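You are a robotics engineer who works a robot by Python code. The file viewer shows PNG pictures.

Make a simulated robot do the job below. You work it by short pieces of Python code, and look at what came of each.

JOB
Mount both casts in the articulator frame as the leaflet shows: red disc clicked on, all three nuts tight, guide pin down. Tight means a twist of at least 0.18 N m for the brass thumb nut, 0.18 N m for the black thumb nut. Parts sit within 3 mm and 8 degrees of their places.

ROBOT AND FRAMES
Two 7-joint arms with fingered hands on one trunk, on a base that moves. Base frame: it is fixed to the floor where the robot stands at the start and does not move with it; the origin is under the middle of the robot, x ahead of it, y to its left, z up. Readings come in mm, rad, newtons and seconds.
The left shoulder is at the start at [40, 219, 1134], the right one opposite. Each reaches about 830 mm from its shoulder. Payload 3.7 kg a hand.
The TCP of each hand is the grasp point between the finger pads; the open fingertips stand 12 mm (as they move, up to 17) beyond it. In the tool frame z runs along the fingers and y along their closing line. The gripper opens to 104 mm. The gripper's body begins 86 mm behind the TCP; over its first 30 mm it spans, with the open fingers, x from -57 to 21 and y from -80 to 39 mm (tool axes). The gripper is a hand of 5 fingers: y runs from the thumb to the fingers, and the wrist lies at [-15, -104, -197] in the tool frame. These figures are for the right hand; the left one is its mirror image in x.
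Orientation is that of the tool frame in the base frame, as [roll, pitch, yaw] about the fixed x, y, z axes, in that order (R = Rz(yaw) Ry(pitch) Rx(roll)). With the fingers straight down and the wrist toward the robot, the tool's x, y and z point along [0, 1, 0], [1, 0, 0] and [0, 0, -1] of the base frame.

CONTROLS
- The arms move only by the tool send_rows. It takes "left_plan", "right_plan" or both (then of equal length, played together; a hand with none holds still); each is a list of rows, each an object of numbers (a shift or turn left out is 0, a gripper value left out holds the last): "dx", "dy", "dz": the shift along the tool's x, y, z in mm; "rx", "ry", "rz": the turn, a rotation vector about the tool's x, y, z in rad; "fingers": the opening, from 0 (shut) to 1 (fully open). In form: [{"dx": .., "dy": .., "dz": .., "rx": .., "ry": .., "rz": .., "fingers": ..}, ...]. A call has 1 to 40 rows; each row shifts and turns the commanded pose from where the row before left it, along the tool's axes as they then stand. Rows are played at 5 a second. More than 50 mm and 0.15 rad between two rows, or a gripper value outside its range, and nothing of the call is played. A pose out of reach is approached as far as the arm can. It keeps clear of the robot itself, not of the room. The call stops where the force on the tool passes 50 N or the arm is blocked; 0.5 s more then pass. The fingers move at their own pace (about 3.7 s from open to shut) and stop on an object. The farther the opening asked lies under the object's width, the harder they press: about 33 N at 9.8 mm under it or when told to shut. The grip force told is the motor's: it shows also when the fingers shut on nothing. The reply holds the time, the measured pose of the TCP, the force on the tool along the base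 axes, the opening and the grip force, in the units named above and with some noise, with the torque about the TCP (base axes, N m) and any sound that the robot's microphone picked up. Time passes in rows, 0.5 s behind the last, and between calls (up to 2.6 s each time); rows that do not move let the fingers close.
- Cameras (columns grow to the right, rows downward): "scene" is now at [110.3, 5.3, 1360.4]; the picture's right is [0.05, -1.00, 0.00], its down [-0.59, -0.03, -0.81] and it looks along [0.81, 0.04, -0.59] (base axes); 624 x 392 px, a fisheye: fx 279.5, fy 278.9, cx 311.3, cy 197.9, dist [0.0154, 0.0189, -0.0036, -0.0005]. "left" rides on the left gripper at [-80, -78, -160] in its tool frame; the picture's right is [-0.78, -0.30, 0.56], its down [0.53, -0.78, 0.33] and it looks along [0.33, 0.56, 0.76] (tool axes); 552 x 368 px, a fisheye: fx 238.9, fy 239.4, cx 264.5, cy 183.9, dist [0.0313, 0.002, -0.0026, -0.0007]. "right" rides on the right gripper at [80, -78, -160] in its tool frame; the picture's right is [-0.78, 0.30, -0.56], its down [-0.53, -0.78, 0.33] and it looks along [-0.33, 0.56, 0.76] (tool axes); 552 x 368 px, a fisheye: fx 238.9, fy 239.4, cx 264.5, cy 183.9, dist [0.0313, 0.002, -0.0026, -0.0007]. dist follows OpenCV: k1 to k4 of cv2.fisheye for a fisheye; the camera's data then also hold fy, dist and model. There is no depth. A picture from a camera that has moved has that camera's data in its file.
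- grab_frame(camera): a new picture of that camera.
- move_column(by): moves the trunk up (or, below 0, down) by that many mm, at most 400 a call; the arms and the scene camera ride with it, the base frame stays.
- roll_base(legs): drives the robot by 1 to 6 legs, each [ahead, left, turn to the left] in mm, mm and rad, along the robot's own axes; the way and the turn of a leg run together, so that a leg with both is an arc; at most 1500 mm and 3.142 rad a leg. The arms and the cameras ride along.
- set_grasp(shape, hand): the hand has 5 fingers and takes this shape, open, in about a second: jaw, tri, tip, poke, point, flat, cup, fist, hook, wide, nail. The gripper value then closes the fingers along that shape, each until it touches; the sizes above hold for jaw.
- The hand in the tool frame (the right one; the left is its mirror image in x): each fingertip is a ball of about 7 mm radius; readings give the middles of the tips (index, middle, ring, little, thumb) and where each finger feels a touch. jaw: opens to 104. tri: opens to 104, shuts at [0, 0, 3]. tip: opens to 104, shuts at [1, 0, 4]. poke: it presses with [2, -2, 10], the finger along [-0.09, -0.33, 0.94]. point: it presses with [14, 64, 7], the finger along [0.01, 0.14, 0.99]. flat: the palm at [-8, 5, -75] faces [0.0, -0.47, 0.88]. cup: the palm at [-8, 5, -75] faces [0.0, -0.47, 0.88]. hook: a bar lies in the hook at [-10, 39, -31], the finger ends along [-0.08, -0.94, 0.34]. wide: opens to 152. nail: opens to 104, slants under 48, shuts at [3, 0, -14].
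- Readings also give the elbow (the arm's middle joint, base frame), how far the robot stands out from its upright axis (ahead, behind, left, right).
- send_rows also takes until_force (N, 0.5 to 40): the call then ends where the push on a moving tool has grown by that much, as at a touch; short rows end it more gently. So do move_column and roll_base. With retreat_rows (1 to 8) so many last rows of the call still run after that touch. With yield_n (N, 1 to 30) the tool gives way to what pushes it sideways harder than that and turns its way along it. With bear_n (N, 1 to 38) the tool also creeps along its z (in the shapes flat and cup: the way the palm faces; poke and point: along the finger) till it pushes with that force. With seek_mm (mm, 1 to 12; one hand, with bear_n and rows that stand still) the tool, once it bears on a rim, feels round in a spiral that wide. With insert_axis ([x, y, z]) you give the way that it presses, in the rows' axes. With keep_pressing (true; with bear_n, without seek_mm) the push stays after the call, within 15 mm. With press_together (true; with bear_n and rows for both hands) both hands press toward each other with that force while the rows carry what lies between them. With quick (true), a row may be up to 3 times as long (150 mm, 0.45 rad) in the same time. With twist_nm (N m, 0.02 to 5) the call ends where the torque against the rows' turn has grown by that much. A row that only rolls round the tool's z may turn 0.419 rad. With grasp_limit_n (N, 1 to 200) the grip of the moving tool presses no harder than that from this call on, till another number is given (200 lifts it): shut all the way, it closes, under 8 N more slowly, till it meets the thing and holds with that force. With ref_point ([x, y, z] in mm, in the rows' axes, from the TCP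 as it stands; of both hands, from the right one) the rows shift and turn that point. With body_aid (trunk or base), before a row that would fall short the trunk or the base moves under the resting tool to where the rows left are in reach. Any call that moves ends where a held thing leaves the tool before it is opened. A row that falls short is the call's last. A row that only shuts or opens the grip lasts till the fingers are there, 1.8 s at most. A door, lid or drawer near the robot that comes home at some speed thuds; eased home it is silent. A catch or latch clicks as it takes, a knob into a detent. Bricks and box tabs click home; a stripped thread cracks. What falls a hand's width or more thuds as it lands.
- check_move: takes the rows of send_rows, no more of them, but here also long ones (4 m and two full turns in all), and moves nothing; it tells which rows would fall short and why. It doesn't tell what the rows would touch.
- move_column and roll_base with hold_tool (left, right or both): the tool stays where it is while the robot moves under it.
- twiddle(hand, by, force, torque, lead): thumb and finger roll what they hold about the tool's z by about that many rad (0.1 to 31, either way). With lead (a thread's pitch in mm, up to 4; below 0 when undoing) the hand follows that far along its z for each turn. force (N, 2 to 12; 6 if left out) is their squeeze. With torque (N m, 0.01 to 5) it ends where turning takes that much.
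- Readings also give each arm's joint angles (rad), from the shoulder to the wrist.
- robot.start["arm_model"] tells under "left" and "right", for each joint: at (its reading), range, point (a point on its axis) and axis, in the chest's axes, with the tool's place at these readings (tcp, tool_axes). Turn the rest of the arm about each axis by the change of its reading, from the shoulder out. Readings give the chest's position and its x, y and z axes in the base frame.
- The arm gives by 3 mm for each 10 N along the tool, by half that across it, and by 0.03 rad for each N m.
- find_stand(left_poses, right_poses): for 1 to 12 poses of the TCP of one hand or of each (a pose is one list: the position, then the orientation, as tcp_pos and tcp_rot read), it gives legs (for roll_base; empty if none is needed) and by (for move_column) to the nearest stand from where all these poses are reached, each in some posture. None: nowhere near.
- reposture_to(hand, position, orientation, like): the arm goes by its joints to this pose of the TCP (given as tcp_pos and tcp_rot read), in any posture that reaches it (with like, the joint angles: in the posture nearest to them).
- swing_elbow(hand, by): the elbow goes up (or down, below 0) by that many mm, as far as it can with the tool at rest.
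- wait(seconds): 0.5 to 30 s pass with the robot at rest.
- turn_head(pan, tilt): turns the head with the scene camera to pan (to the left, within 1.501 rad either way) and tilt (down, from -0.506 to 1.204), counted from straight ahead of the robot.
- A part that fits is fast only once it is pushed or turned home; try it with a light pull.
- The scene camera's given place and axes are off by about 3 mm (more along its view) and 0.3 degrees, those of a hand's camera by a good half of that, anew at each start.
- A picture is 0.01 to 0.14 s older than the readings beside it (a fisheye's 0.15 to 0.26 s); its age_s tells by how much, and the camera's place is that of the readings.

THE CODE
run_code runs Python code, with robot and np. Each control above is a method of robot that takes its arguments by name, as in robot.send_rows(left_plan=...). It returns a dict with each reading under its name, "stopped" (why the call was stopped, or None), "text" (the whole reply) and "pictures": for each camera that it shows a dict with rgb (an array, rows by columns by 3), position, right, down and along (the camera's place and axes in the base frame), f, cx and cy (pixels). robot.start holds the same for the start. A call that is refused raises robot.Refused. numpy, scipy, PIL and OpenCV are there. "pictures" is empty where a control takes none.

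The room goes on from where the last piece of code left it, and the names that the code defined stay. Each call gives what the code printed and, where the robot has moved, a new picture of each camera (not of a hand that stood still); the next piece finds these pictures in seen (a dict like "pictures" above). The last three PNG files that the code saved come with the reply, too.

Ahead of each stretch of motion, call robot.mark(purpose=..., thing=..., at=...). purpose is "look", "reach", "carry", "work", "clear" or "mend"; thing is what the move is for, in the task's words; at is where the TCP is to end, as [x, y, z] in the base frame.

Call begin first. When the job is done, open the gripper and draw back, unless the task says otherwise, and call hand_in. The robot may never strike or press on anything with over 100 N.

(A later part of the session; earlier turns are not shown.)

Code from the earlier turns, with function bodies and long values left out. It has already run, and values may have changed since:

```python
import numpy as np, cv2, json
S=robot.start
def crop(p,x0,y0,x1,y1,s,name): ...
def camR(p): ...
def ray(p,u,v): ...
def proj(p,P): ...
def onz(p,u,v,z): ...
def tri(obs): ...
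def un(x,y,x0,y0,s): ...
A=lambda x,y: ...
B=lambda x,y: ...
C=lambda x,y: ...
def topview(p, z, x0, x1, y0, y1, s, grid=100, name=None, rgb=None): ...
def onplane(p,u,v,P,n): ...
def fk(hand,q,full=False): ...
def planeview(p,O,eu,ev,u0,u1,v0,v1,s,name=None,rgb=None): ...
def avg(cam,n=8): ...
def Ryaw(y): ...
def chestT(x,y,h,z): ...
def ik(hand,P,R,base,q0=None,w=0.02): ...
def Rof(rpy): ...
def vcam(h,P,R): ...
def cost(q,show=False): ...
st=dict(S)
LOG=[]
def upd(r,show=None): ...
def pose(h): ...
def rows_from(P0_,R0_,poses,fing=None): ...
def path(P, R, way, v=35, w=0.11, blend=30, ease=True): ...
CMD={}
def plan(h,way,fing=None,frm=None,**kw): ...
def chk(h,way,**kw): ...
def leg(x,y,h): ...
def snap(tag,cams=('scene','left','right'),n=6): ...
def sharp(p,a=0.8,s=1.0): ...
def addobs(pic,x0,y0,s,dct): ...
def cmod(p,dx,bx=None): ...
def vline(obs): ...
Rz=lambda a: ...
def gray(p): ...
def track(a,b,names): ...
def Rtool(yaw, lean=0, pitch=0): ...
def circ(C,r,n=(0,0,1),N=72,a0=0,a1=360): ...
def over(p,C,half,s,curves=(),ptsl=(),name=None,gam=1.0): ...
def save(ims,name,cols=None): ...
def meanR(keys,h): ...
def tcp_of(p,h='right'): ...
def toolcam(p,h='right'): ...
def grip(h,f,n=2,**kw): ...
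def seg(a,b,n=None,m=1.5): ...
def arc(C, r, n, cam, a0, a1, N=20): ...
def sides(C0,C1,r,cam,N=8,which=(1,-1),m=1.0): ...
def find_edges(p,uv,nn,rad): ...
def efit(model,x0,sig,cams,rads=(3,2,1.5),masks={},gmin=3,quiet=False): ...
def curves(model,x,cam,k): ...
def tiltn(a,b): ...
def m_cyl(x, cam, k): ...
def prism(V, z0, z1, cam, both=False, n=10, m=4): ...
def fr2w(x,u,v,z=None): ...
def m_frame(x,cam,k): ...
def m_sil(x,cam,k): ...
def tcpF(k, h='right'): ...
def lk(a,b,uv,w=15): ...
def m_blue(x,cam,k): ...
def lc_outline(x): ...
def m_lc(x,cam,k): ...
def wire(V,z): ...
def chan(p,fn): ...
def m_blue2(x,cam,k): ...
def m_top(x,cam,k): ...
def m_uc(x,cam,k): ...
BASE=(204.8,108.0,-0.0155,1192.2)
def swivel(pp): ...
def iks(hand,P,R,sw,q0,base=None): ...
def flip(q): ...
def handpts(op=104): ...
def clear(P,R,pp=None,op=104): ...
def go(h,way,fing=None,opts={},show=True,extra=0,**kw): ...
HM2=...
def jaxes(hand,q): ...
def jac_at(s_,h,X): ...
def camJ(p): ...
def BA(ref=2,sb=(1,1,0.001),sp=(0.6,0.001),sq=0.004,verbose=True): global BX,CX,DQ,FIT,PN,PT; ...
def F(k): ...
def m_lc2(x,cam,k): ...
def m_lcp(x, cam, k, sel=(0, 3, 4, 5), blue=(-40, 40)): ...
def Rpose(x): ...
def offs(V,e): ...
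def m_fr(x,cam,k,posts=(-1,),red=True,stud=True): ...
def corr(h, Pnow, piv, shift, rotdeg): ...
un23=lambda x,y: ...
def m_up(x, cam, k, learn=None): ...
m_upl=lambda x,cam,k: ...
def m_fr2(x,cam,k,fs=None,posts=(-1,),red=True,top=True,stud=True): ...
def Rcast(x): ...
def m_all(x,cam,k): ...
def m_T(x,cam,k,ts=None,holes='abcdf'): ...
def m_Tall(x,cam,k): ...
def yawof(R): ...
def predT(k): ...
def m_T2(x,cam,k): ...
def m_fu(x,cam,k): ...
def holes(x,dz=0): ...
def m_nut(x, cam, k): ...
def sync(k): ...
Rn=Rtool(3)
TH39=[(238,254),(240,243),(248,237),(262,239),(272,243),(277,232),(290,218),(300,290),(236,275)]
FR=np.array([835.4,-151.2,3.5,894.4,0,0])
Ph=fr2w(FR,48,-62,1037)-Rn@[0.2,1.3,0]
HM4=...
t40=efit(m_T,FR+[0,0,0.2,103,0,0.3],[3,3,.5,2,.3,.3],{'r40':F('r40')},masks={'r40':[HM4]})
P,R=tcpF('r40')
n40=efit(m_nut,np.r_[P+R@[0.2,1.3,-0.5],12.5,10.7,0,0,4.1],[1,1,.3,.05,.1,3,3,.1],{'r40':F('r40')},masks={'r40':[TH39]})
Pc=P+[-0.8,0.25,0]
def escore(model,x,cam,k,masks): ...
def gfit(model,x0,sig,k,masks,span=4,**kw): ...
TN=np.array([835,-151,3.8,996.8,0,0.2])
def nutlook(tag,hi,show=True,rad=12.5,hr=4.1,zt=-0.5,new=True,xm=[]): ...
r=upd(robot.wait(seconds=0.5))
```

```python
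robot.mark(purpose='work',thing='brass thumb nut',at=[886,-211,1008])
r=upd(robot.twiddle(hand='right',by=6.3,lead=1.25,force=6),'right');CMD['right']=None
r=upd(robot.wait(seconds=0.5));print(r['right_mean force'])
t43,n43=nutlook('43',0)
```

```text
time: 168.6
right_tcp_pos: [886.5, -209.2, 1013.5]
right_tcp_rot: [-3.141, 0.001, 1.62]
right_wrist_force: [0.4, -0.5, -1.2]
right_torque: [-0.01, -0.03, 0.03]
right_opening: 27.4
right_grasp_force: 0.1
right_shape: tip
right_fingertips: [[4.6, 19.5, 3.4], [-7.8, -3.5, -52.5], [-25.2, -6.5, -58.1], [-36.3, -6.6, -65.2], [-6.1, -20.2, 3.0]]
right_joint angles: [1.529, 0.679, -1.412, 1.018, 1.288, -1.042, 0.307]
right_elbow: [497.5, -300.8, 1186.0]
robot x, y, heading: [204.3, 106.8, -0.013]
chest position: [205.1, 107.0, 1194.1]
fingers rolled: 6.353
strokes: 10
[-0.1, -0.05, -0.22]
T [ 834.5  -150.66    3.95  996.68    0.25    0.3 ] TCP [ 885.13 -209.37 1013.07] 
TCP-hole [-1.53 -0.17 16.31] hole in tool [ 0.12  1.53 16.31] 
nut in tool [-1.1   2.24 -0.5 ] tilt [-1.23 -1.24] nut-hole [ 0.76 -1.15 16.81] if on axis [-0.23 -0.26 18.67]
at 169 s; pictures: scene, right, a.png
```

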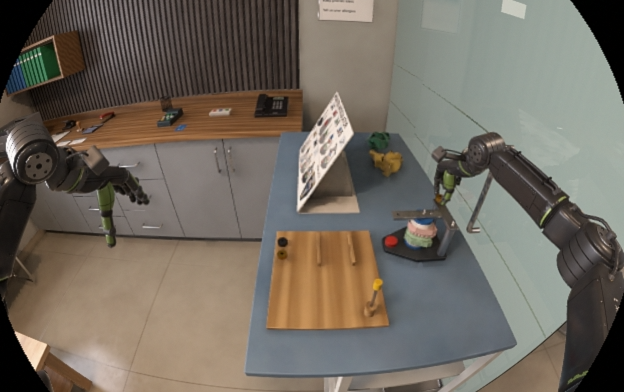

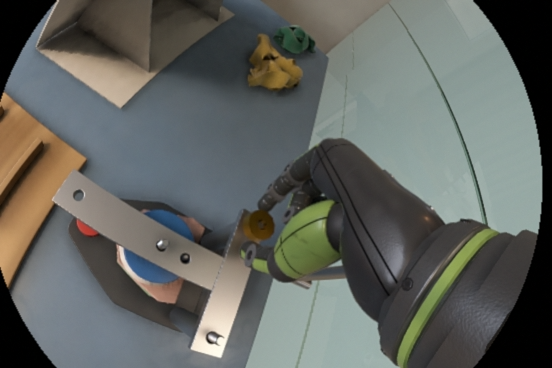

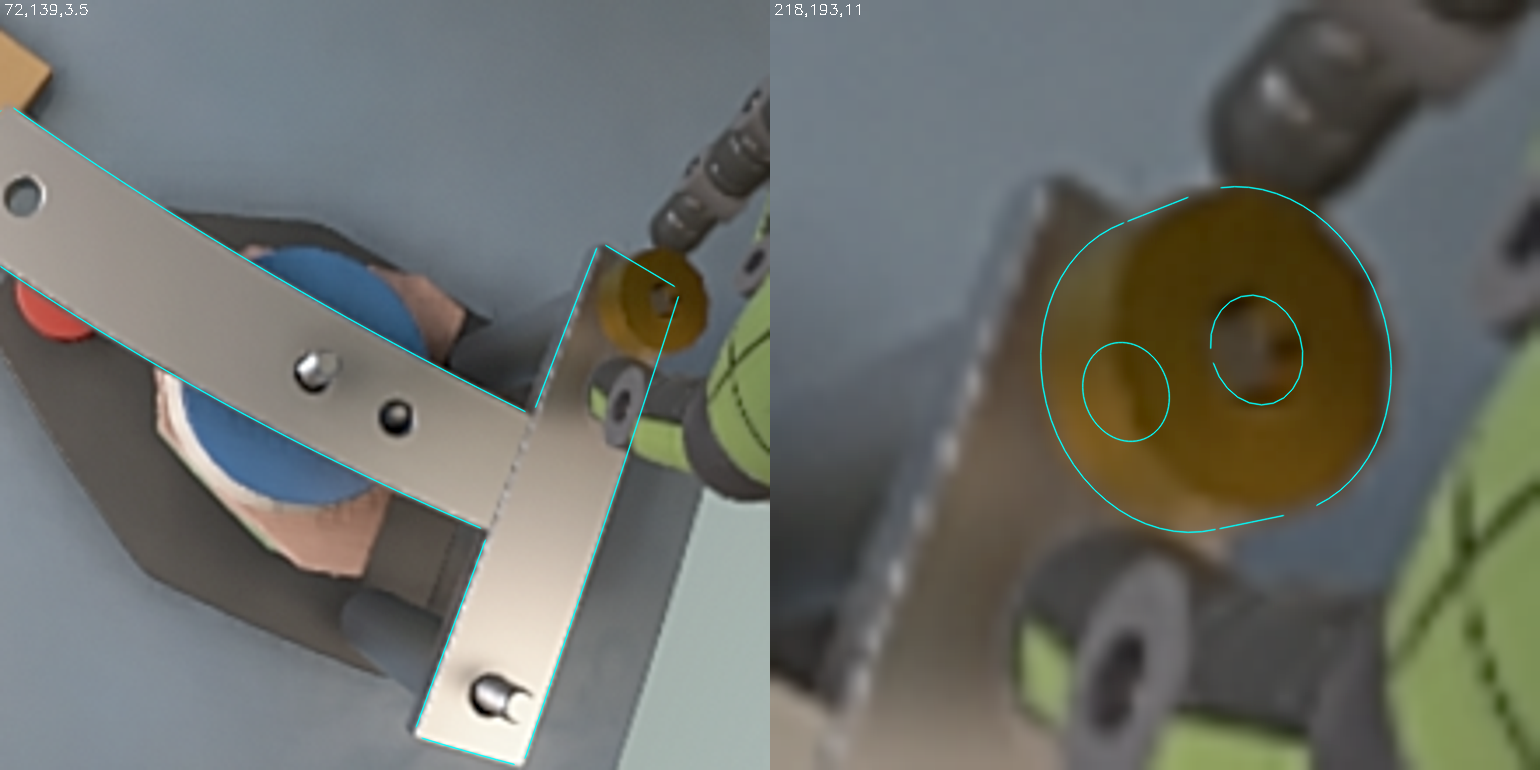

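```python
r=upd(robot.twiddle(hand='right',by=19,lead=1.25,force=6),'right')
r=upd(robot.wait(seconds=0.5));print(r['right_mean force'])
t44,n44=nutlook('44',0)
```

```text
time: 234.5
right_tcp_pos: [881.2, -213.2, 1007.6]
right_tcp_rot: [3.137, -0.003, 0.581]
right_wrist_force: [-4.9, -3.5, 4.3]
right_mean force: [-4.43, -2.87, 4.01]
right_torque: [0.02, 0.04, 0.07]
right_opening: 24.4
right_grasp_force: 0.1
right_shape: tip
right_fingertips: [[0.4, 18.8, 3.2], [-7.7, -2.5, -58.0], [-24.9, -4.5, -65.9], [-37.0, -4.9, -69.8], [-5.3, -14.2, 1.0]]
right_touch: [[3.0, 12.9, 3.6], -, -, -, [-1.9, -14.6, 6.4]]
right_joint angles: [1.433, 0.405, -1.164, 0.866, 0.606, -1.595, 1.311]
right_elbow: [535.2, -224.8, 1161.9]
robot x, y, heading: [204.3, 106.7, -0.013]
chest position: [203.8, 108.2, 1192.4]
fingers rolled: 15.376
strokes: 22
[-4.42, -2.86, 3.05]
T [ 835.41 -152.02    4.01  996.84   -0.17    0.29] TCP [ 880.48 -214.86 1008.33] 
TCP-hole [-7.16 -4.35 11.04] hole in tool [ 8.43  0.31 11.  ] 
nut in tool [ 6.67  1.92 -0.53] tilt [-0.27  1.02] nut-hole [-0.53 -2.27 11.54] if on axis [-0.18  0.03 14.91]
at 235 s; pictures: scene, right, a.png
```

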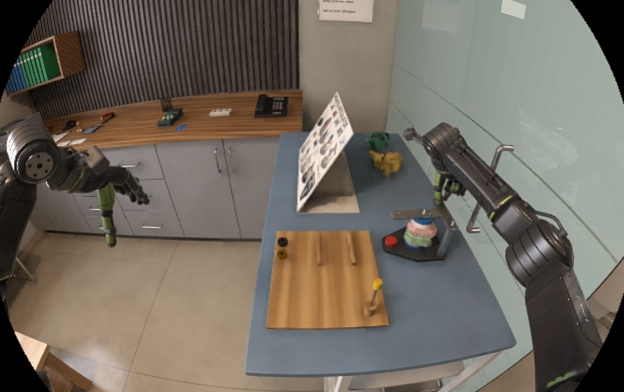

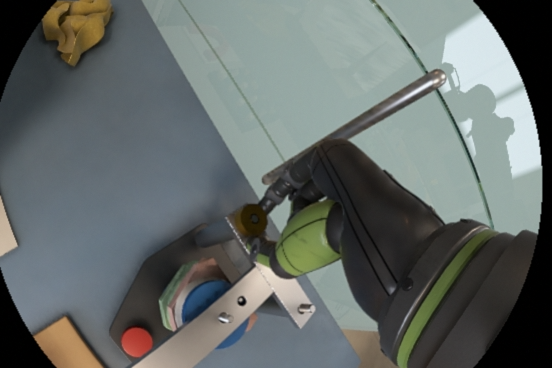

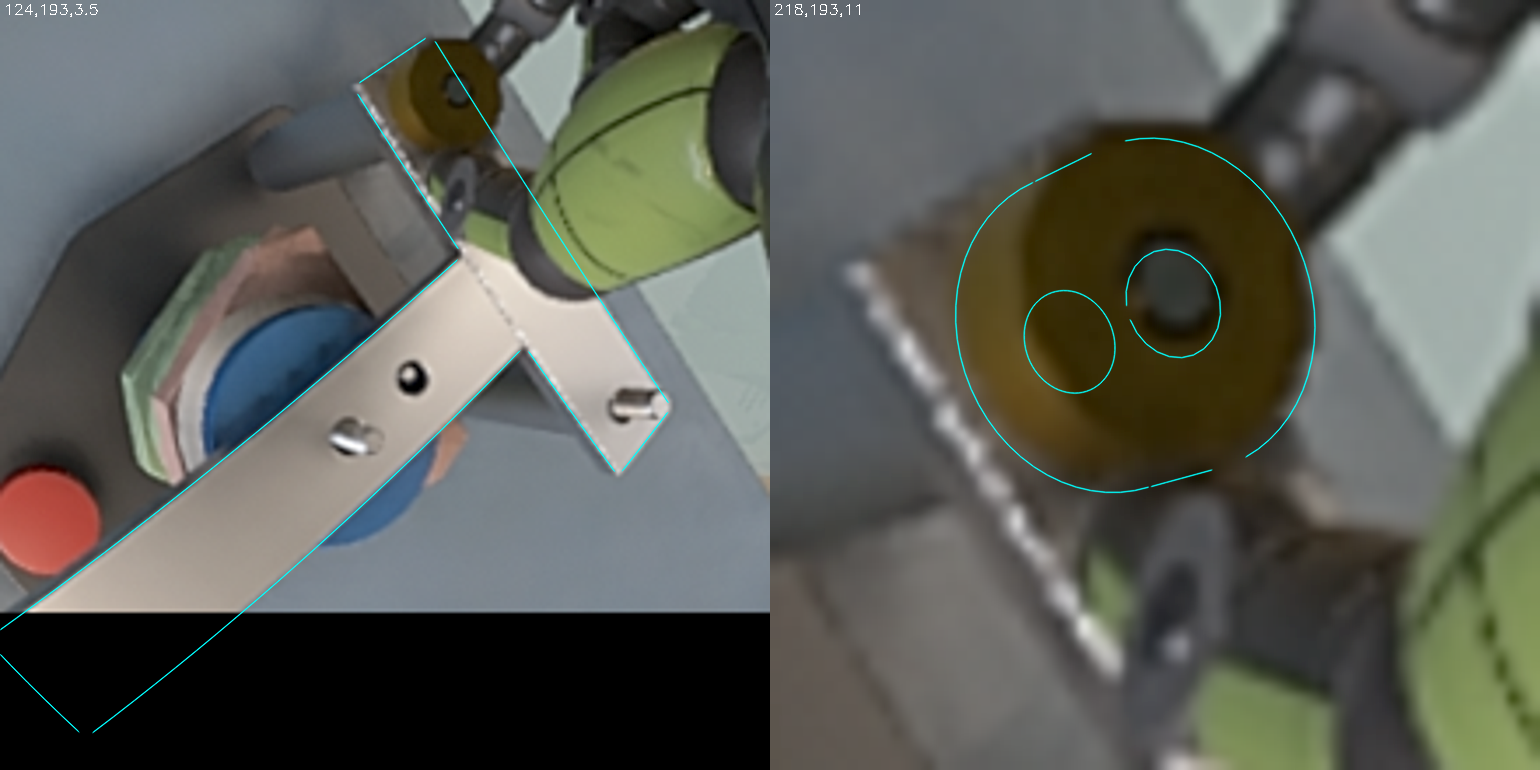

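```python
print(LOG[-2]['text']);print({k:v for k,v in LOG[-2].items() if k not in S})
print(LOG[-4]['text'][-200:])
save([over(F(k),holes(t)[0]+[0,0,10],28,14,[circ(holes(t,z)[0],r_) for z,r_ in((0,12.5),(12,12.5),(14.5,3))],gam=0.7) for k,t in(('r43',t43),('r44',t44))],'a.png')
```

```text
time: 234.5
left_tcp_pos: [624.2, 457.9, 1132.0]
left_tcp_rot: [3.141, 0.002, 1.555]
left_wrist_force: [0.0, 0.0, -0.1]
left_mean force: [-0.03, 0.27, 0.19]
left_torque: [-0.01, -0.02, -0.01]
left_opening: 103.8
left_grasp_force: 0.0
left_shape: jaw
left_fingertips: [[-6.0, 58.0, 3.5], [10.8, 58.4, 3.8], [27.8, 60.0, 0.3], [44.3, 57.0, -19.0], [1.0, -58.7, 1.8]]
left_joint angles: [0.925, 1.265, -0.286, 2.1, 1.318, -1.721, 0.597]
left_elbow: [343.9, 624.2, 1147.8]
right_tcp_pos: [881.2, -213.2, 1007.6]
right_tcp_rot: [3.137, -0.003, 0.581]
right_wrist_force: [-4.9, -3.5, 4.3]
right_mean force: [-4.43, -2.87, 4.01]
right_torque: [0.02, 0.04, 0.07]
right_opening: 24.4
right_grasp_force: 0.1
right_shape: tip
right_fingertips: [[0.4, 18.8, 3.2], [-7.7, -2.5, -58.0], [-24.9, -4.5, -65.9], [-37.0, -4.9, -69.8], [-5.3, -14.2, 1.0]]
right_touch: [[3.0, 12.9, 3.6], -, -, -, [-1.9, -14.6, 6.4]]
right_joint angles: [1.433, 0.405, -1.164, 0.866, 0.606, -1.595, 1.311]
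right_elbow: [535.2, -224.8, 1161.9]
trunk travel left (down, up): [-430.0, 41.0]
robot x, y, heading: [204.3, 106.7, -0.013]
stands out: [724.0, 323.0, 596.0, 401.0]
chest position: [203.8, 108.2, 1192.4]
chest axes: [[0.9999, -0.0163, -0.0012], [0.0163, 0.9999, -0.0004], [0.0012, 0.0004, 1.0]]
head pan, tilt: [0.054, 0.63]
fingers rolled: 15.376
strokes: 22
{'left_mean force': [-0.03, 0.27, 0.19], 'right_mean force': [-4.43, -2.87, 4.01], 'right_touch': [[3.0, 12.9, 3.6], None, None, None, [-1.9, -14.6, 6.4]], 'fingers rolled': 15.376, 'strokes': 22}
469.0]
chest position: [205.1, 107.0, 1194.1]
chest axes: [[0.9999, -0.0161, -0.0024], [0.0161, 0.9999, -0.0005], [0.0024, 0.0004, 1.0]]
head pan, tilt: [0.054, 0.63]
fingers rolled: 6.353
strokes: 10
at 235 s; pictures: a.png
```

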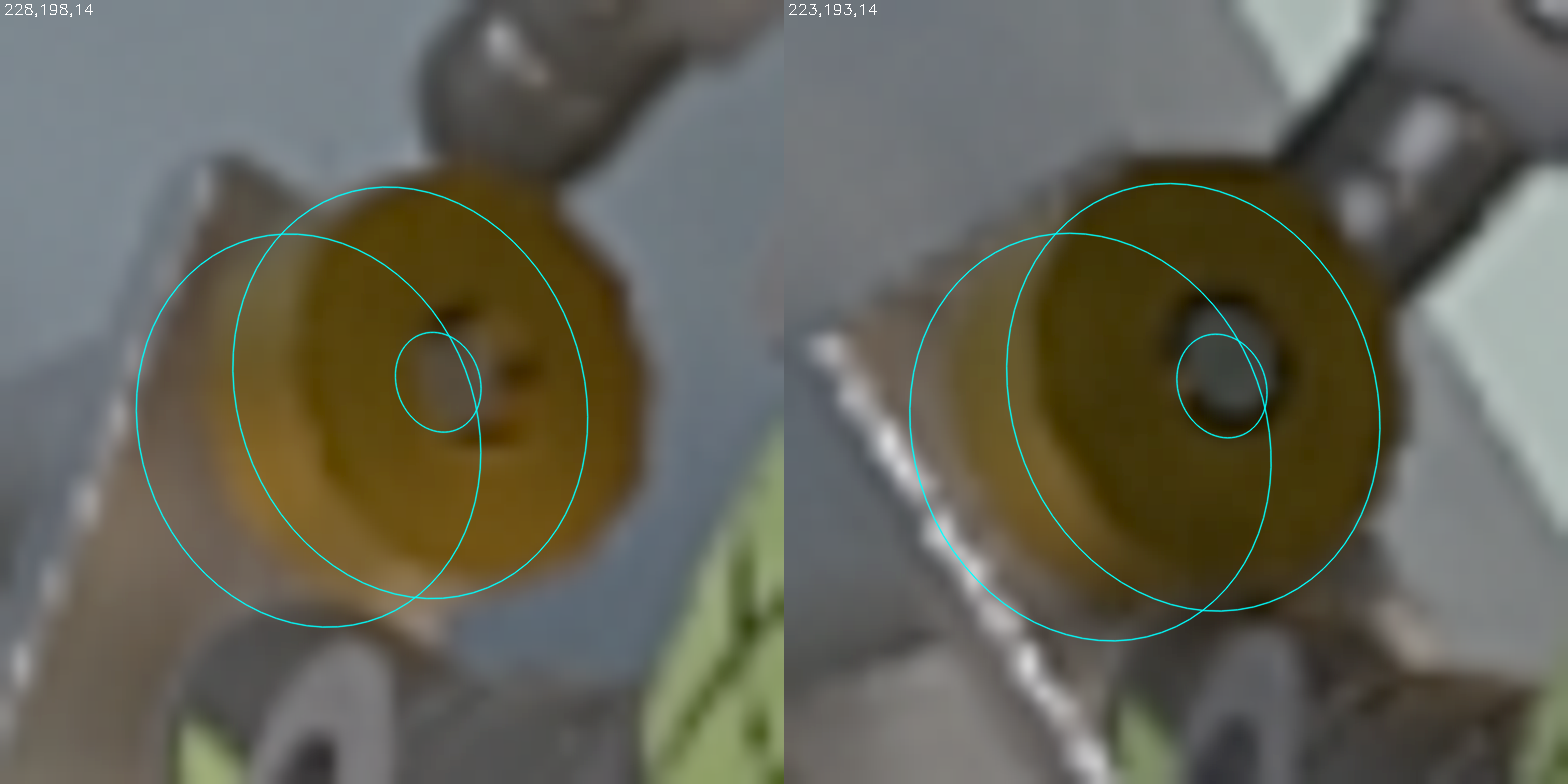

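```python
ims=[]
for k,n in(('r7','brass1'),('r6','brass1'),('r17','brass2'),('r13','brass1'),('r13','black'),('r26','brass1')):
    C_=PT[n];ims.append(over(F(k),C_-[0,0,6],20,13,[circ(C_,12.5),circ(C_-[0,0,14],12.5)],gam=0.7))
save(ims,'a.png',3)
for n in PT:
    if n.startswith(('tray','brass','black','red','hole')): print(n,PT[n])
```

```text
black [821.56 208.51 902.29]
brass1 [777.38 204.01 901.8 ]
brass2 [837.52  -8.38 902.57]
hole a [858.73  30.8  910.59]
hole b [763.17  25.94 910.41]
hole c [808.    90.28 910.08]
hole d [808.94  70.35 910.24]
hole f [804.44 160.13 910.25]
red [624.87  51.27 899.52]
tray fl [874.16 231.39 886.48]
tray fr [885.94 -27.33 888.43]
tray nl [574.81 215.51 887.4 ]
tray nr [588.61 -42.81 888.22]
at 235 s; pictures: a.png
```

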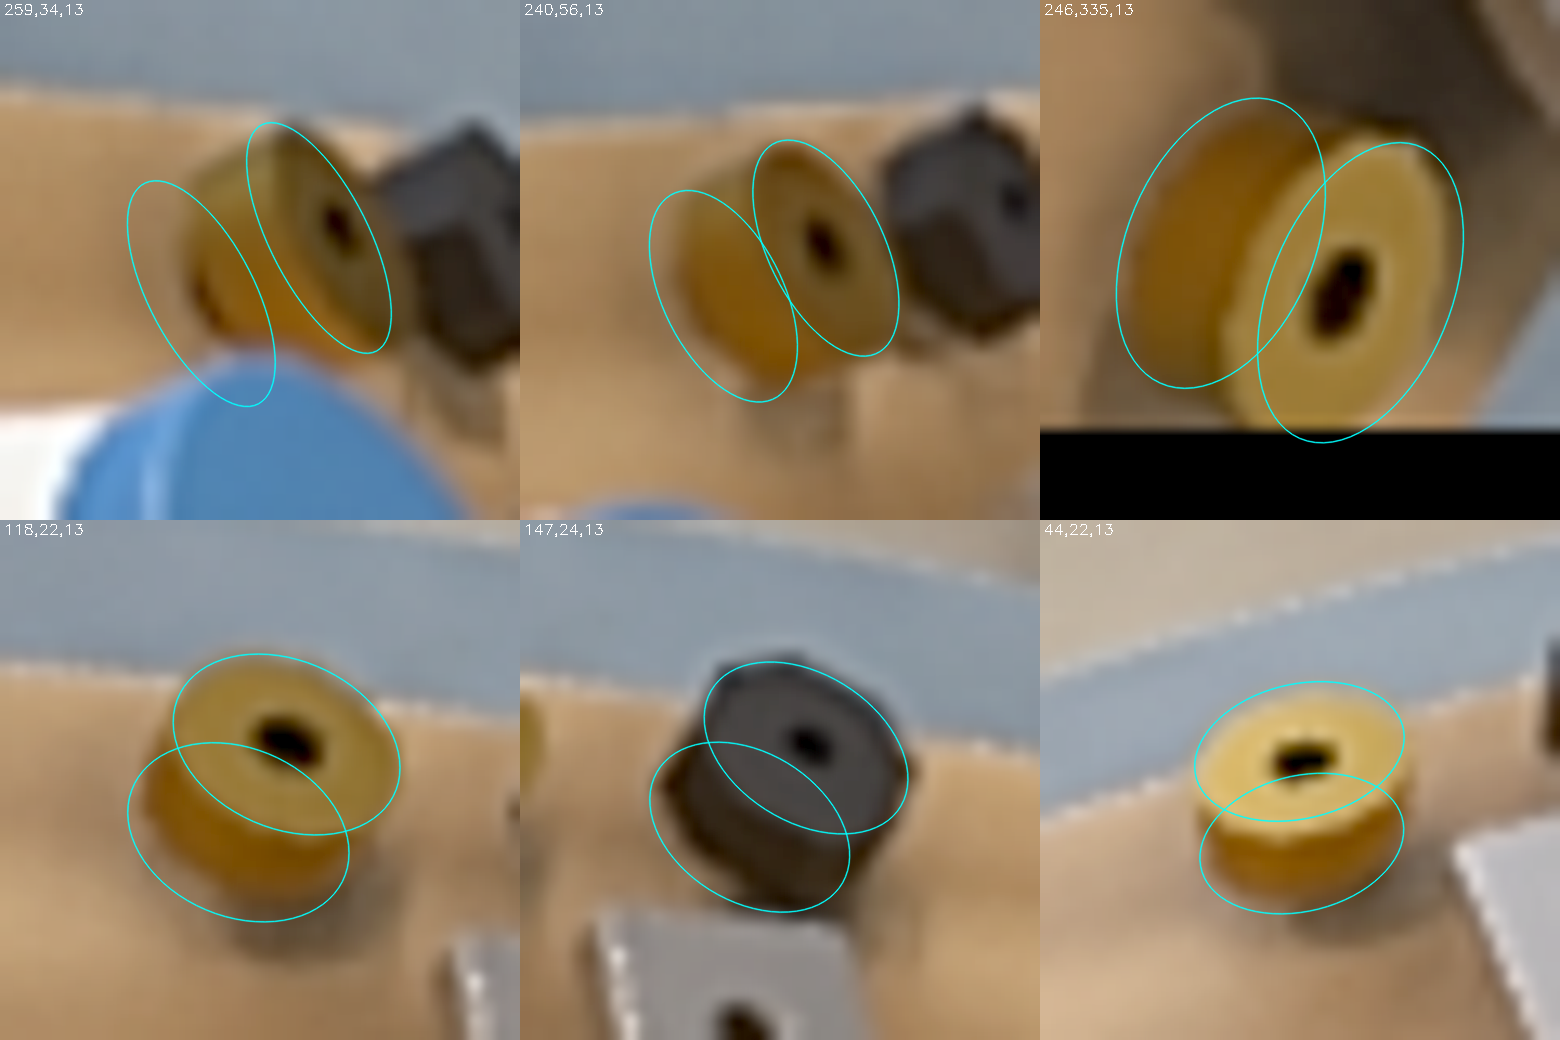

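```python
robot.mark(purpose='work',thing='brass thumb nut',at=[886,-210,1010.5])
r=upd(robot.send_rows(right_plan=[{'dz':-2,'fingers':0.4},{'dz':-1.5},{'fingers':0.4},{}]),'right')
snap('45',('right',));k='r45'
t45=gfit(lambda x,c_,k:m_T(x,c_,k,holes='df'),TN,[3,3,1,2,.3,.3],k,[HM4]);P,R=tcpF(k);H=holes(t45)[0];print(P-H)
if st['right_opening']>38 and (P-H)[2]>12.8:
    CMD['right']=(P,R);Rw=Rtool(15)
    r=go('right',[(H+[0,0,14.5]-Rtool(-40)@[0,1.2,0],Rtool(-40)),(H+[0,0,13.8]-Rw@[0,1.2,0],Rw)],v=4,w=0.14,extra=3)
    t46,n46=nutlook('46',0,zt=-0.8)
```

```text
time: 236.7
right_tcp_pos: [881.1, -213.0, 1010.9]
right_tcp_rot: [3.136, 0.001, 0.583]
right_wrist_force: [-0.1, -0.4, 0.4]
right_mean force: [0.41, -0.05, -0.08]
right_torque: [0.0, 0.0, -0.03]
right_opening: 41.6
right_grasp_force: 0.0
right_shape: tip
right_fingertips: [[0.0, 28.0, 3.9], [-8.2, -4.0, -46.3], [-24.9, -7.3, -54.1], [-36.0, -7.8, -61.9], [-0.5, -29.4, 2.4]]
right_joint angles: [1.438, 0.407, -1.162, 0.869, 0.607, -1.602, 1.307]
right_elbow: [531.9, -226.5, 1161.7]
right joints allow a turn about the tool's z of: [0.349, -1.745]
robot x, y, heading: [204.3, 106.7, -0.013]
chest position: [205.0, 106.3, 1192.9]
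fit [ 834.72 -151.93    4.12  997.35   -0.1     0.25] 
 +- [0.21 0.28 0.11 0.56 0.22 0.25] med px 0.22 n 78
[-5.06 -3.23 13.13]
time: 239.6
right_tcp_pos: [885.2, -210.5, 1011.0]
right_tcp_rot: [-3.141, -0.003, 1.827]
right_wrist_force: [-0.2, 0.3, 0.6]
right_mean force: [-0.01, -0.22, -0.29]
right_torque: [0.0, 0.02, 0.0]
right_opening: 41.6
right_grasp_force: 0.0
right_shape: tip
right_fingertips: [[0.0, 28.0, 3.9], [-8.2, -4.0, -46.3], [-24.9, -7.3, -54.1], [-36.0, -7.8, -61.9], [-0.5, -29.4, 2.4]]
right_joint angles: [1.363, 0.62, -1.005, 0.922, 1.206, -1.162, -0.075]
right_elbow: [494.7, -287.2, 1147.1]
right joints allow a turn about the tool's z of: [1.571, -0.524]
robot x, y, heading: [204.3, 106.7, -0.013]
chest position: [204.8, 105.8, 1193.0]
11 rows; err [-0.69  0.14 -0.5 ] [ 0.16  0.08 -0.32] stopped: None
T [ 834.26 -151.53    3.63  995.53    0.16    0.14] TCP [ 884.87 -211.72 1009.78] 
TCP-hole [-1.22 -1.36 14.24] hole in tool [ 1.01  1.54 14.24] 
nut in tool [-0.35  2.   -0.8 ] tilt [ 1.13 -5.26] nut-hole [ 0.81 -1.19 15.04] if on axis [-0.31 -0.55 16.85]
at 240 s; pictures: scene, right, a.png
```

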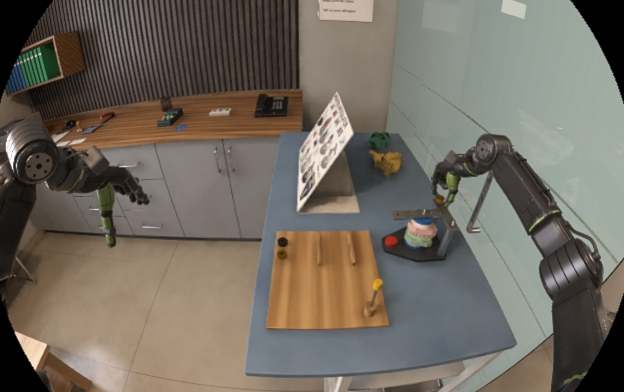

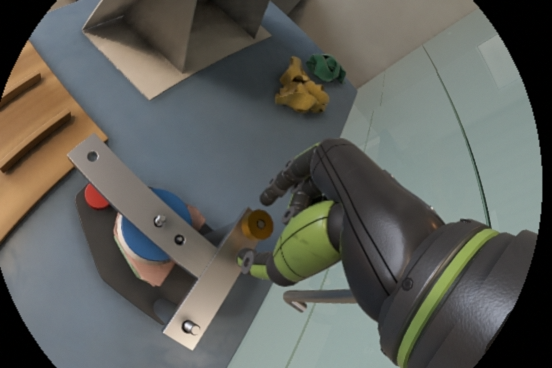

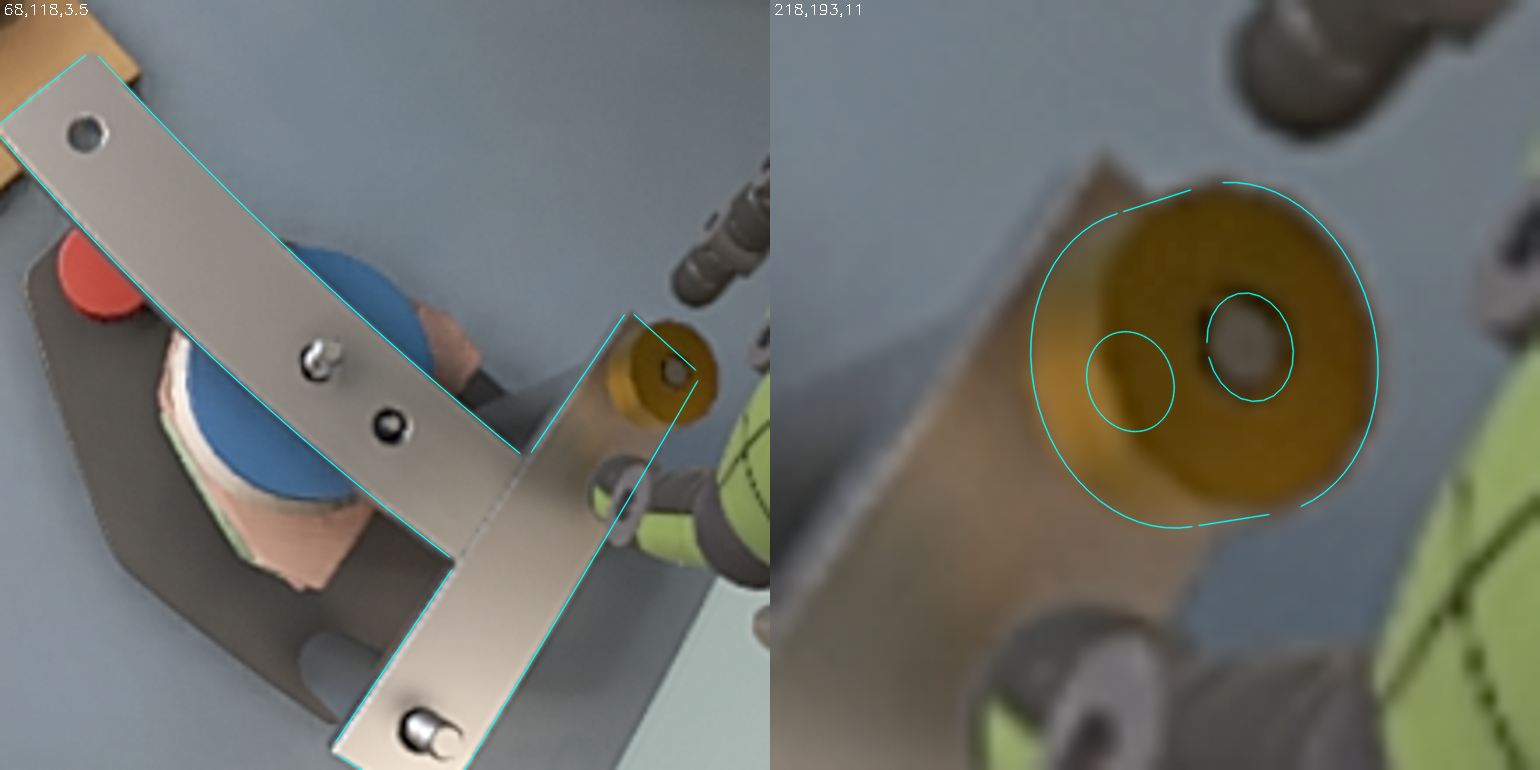

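```python
def brief(r):
    P,R=pose('right')
    print('t',r['time'],'P',P,'yaw',round(np.degrees(r['right_tcp_rot'][2])-90,1),'F',r.get('right_mean force',r['right_wrist_force']),'Tq',r['right_torque'],'open',r['right_opening'],'grip',r['right_grasp_force'],'\n   tips',r['right_fingertips'][0],r['right_fingertips'][4],'touch',r.get('right_touch'),r.get('heard',''),r['stopped'] or '')
    for l in r['text'].split('\n'):
        if not l.startswith(('time','left_','right_','trunk','robot x','stands','chest','head','right joints','stopped')): print('   ',l)
    return r
r=brief(upd(robot.send_rows(right_plan=[{'dx':-0.2,'dy':0.8,'dz':0.5},{'fingers':0},{},{}],grasp_limit_n=200)))
r=brief(upd(robot.send_rows(right_plan=[{'rz':0.04}]*10+[{},{}],twist_nm=0.25)))
r=brief(upd(robot.wait(seconds=0.5)))
t47,n47=nutlook('47',0,zt=-1.2)
```

```text
t 241.9 P [ 885.  -207.7 1010.9] yaw 14.9 F [0.15, 2.52, 0.21] Tq [0.01, -0.04, 0.05] open 18.1 grip 26.3 
   tips [1.4, 14.6, 4.8] [1.0, -16.1, 1.9] touch [[-0.7, 12.3, 4.0], None, None, None, [0.5, -11.2, 1.6]]  
t 243.5 P [ 883.7 -205.2 1012.1] yaw 6.0 F [-3.1, 3.9, -0.4] Tq [-0.03, 0.02, 0.02] open 0.2 grip 32.7 
   tips [3.1, 0.5, 3.0] [1.8, -5.5, 3.3] touch None  stopped in row 5 (right hand): the held thing left the tool; the commanded pose is now the measured one
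t 244.0 P [ 884.7 -202.7 1011.8] yaw 6.1 F [-4.2, 5.67, -0.62] Tq [0.05, 0.01, -0.06] open 0.2 grip 33.5 
   tips [2.0, -2.5, 1.7] [-4.2, -3.8, 2.3] touch None  
T [ 839.04 -155.63    3.58  997.35   -0.02    0.2 ] TCP [ 884.29 -204.11 1010.86] 
TCP-hole [-6.52 10.4  13.28] hole in tool [-11.05   5.43  13.25] 
nut in tool [-4.36  5.29 -1.22] tilt [2.96 1.82] nut-hole [-0.79  6.63 14.48] if on axis [2.93 3.62 8.06]
at 244 s; pictures: scene, right, a.png
```

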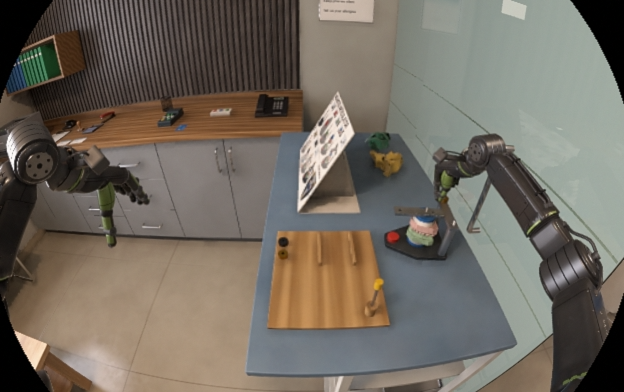

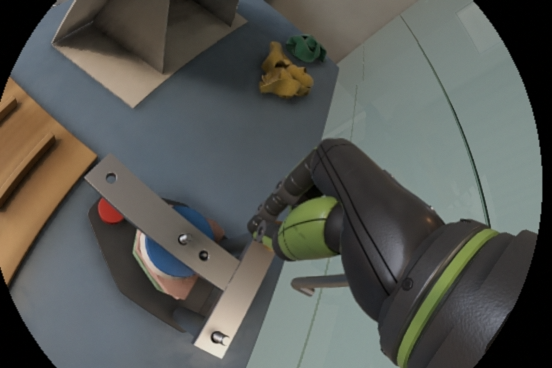

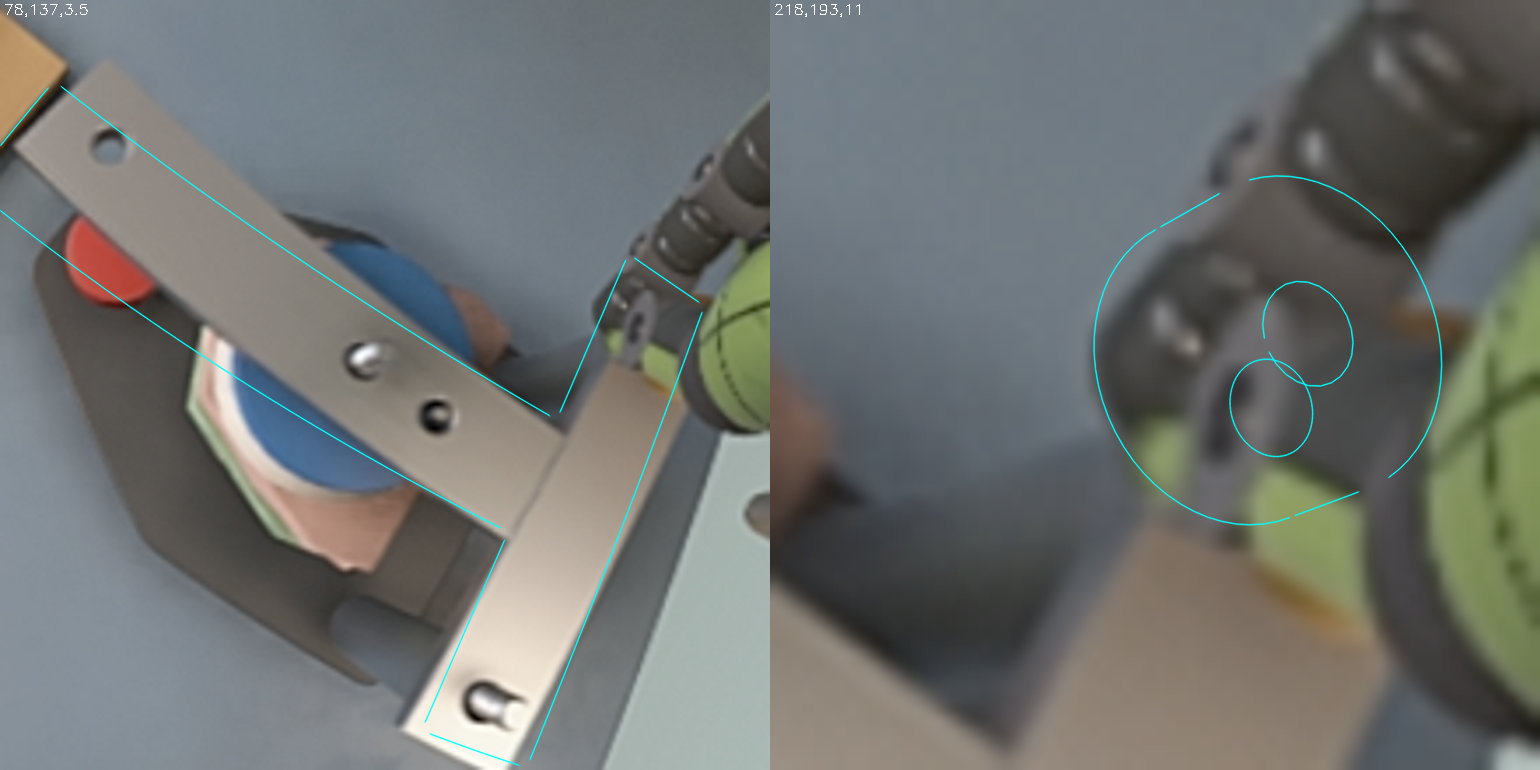

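```python
robot.mark(purpose='mend',thing='brass thumb nut',at=[880,-197,1040])
P,R=pose('right');CMD['right']=(np.array([883.7,-205.2,1012.1]),R)
r=go('right',[((879.5,-197,1014),R),((880,-197,1040),R)],v=6,blend=4,show=False);brief(r)
r=brief(upd(robot.set_grasp(shape='tri',hand='right')))
r=upd(robot.wait(seconds=0.5))
snap('48',('right','scene'));k='r48'
def fitT(k,x0,masks,ys=(-2,0,2),span=4,holes='df'):
    m=lambda x,c_,k:m_T(x,c_,k,holes=holes);c=[gfit(m,x0+[0,0,a,0,0,0],[4,4,3,2,.3,.3],k,masks,span=span,quiet=True) for a in ys]
    return max(c,key=lambda x:escore(m,x,F(k),k,masks))
t48=fitT(k,np.array([842,-154,-3.5,996.8,0,0.2]),[HM2],span=5.6);print(t48)
g48=gfit(m_fr2,t48-[0,0,0.3,102.5,t48[4],t48[5]],[2,2,1,2,.1,.1],k,[HM2],span=1.6)
over(F(k),np.r_[840,-160,980],120,5,curves(m_T,t48,F(k),0)[:8]+curves(m_fr2,g48,F(k),0)[3:6],name='a.png',gam=0.8);
```

```text
8 rows; err [ 1.8 -1.8 -0.5] [-0.1  -0.13 -0.17] stopped: None
t 246.1 P [ 881.8 -198.8 1039.5] yaw 5.9 F [0.8, 1.1, -0.5] Tq [0.0, -0.02, 0.02] open 0.2 grip 2.4 
   tips [6.2, 1.7, 0.3] [-4.9, -3.0, 3.3] touch None  
t 247.0 P [ 881.8 -199.2 1039.5] yaw 5.9 F [-0.3, 0.5, 0.9] Tq [0.02, -0.01, 0.02] open 91.0 grip 0.1 
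   tips [10.1, 55.8, 3.3] [-2.9, -56.5, 2.4] touch None  
[ 849.83 -159.08   -3.82  998.81    0.12    0.01]
fit [ 852.01 -160.95   -5.98  893.63    0.06    0.04] 
 +- [0.12 0.13 0.11 0.49 0.08 0.1 ] med px 0.38 n 151
at 248 s; pictures: scene, right, a.png
```

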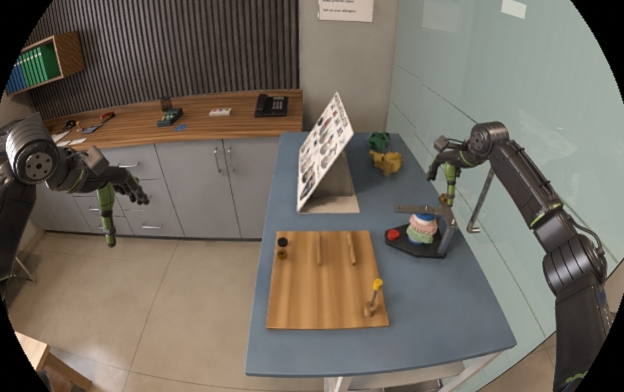

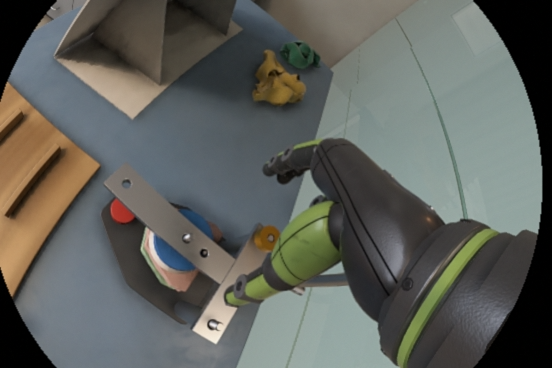

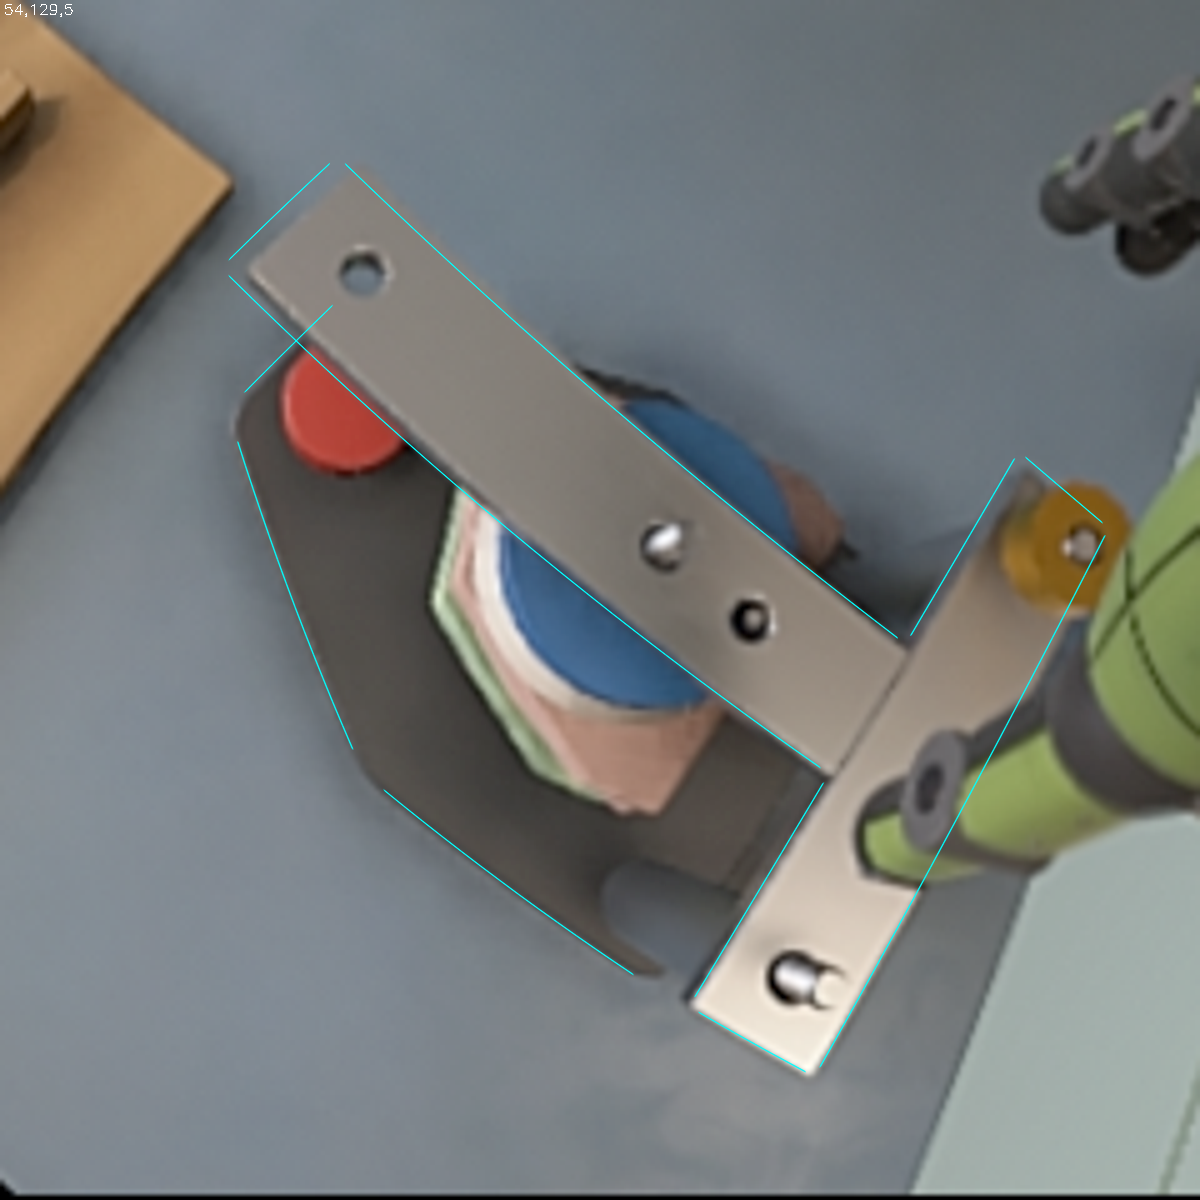

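```python
t48=fitT(k,np.array([852.5,-162,-6,996.8,0,0.2]),[HM2],ys=(-1,0,1));print(t48,holes(t48))
g48=gfit(m_fr2,t48-[0,0,0.3,102.5,t48[4],t48[5]],[2,2,1,2,.1,.1],k,[HM2],span=1.6)
over(F(k),np.r_[840,-160,980],120,5,curves(m_T,t48,F(k),0)[:8]+curves(m_fr2,g48,F(k),0)[3:6],name='a.png',gam=0.8);
TN=np.r_[t48[:3],996.8,0,0.2]
print(st['left_tcp_pos'],st['left_joint angles'])
c,Rc=chestT(*BASE);print('L shoulder',c+Rc@fk('left',st['left_joint angles'],True)[2][1],'R',c+Rc@fk('right',st['right_joint angles'],True)[2][1])
```

```text
[ 850.98 -161.82   -5.2   995.65    0.02    0.11] [[ 893.17 -227.92  995.76]
 [ 797.56 -219.22  995.78]
 [ 850.98 -161.82  995.65]
 [ 849.17 -181.74  995.69]
 [ 857.33  -92.11  995.52]]
fit [ 852.16 -160.88   -6.07  892.75    0.08    0.05] 
 +- [0.12 0.13 0.11 0.5  0.08 0.1 ] med px 0.36 n 154
[624.8, 457.2, 1132.3] [0.923, 1.267, -0.284, 2.101, 1.319, -1.721, 0.599]
L shoulder [ 245.72  326.09 1192.99] R [ 238.9  -112.15 1192.8 ]
at 248 s; pictures: a.png
```

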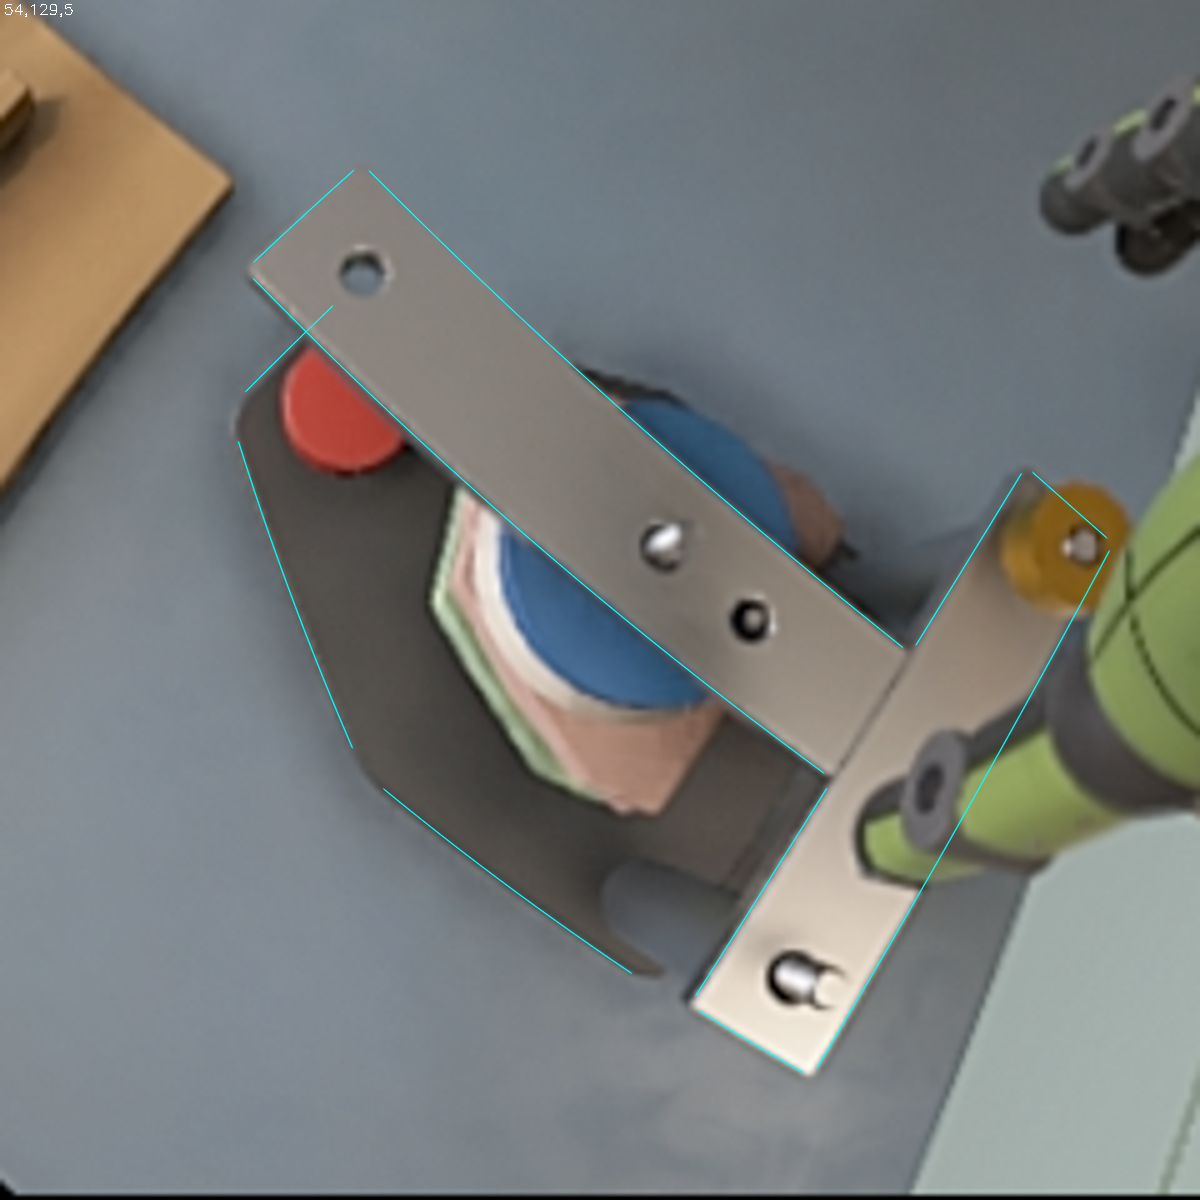

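```python
P,R=tcpF('r48');H=holes(t48)[0];CMD['right']=(P,R);Rw=Rtool(10)
NB=np.array([0.6,-1.0,0])   # nut axis as the camera sees it, from the fitted hole
Pw=H+NB+[0,0,13.8]-Rw@[0.2,2.4,0]
robot.mark(purpose='work',thing='brass thumb nut',at=[float(x) for x in Pw])
r=go('right',[(Pw+[0,0,22],Rw),(Pw,Rw)],fing=0.34,v=5,blend=8,extra=3,show=False);brief(r)
t49,n49=nutlook('49',0,zt=-1.0)
```

```text
13 rows; err [ 1.46 -0.07  1.14] [-0.01  0.03 -0.25] stopped: None
t 251.6 P [ 892.9 -229.6 1010.7] yaw 9.8 F [-0.03, 0.21, -0.05] Tq [0.01, -0.01, 0.02] open 34.4 grip 0.0 
   tips [8.1, 25.3, 4.2] [-0.2, -24.5, 2.7] touch None  
T [ 850.93 -161.15   -5.14  996.2     0.09    0.12] TCP [ 892.56 -229.2  1010.77] 
TCP-hole [-0.61 -2.   14.49] hole in tool [ 1.91  0.99 14.48] 
nut in tool [ 0.98  1.37 -1.  ] tilt [ 2.58 -2.83] nut-hole [ 0.58 -0.8  15.49] if on axis [-0.19 -0.27 16.81]
at 252 s; pictures: scene, right, a.png
```

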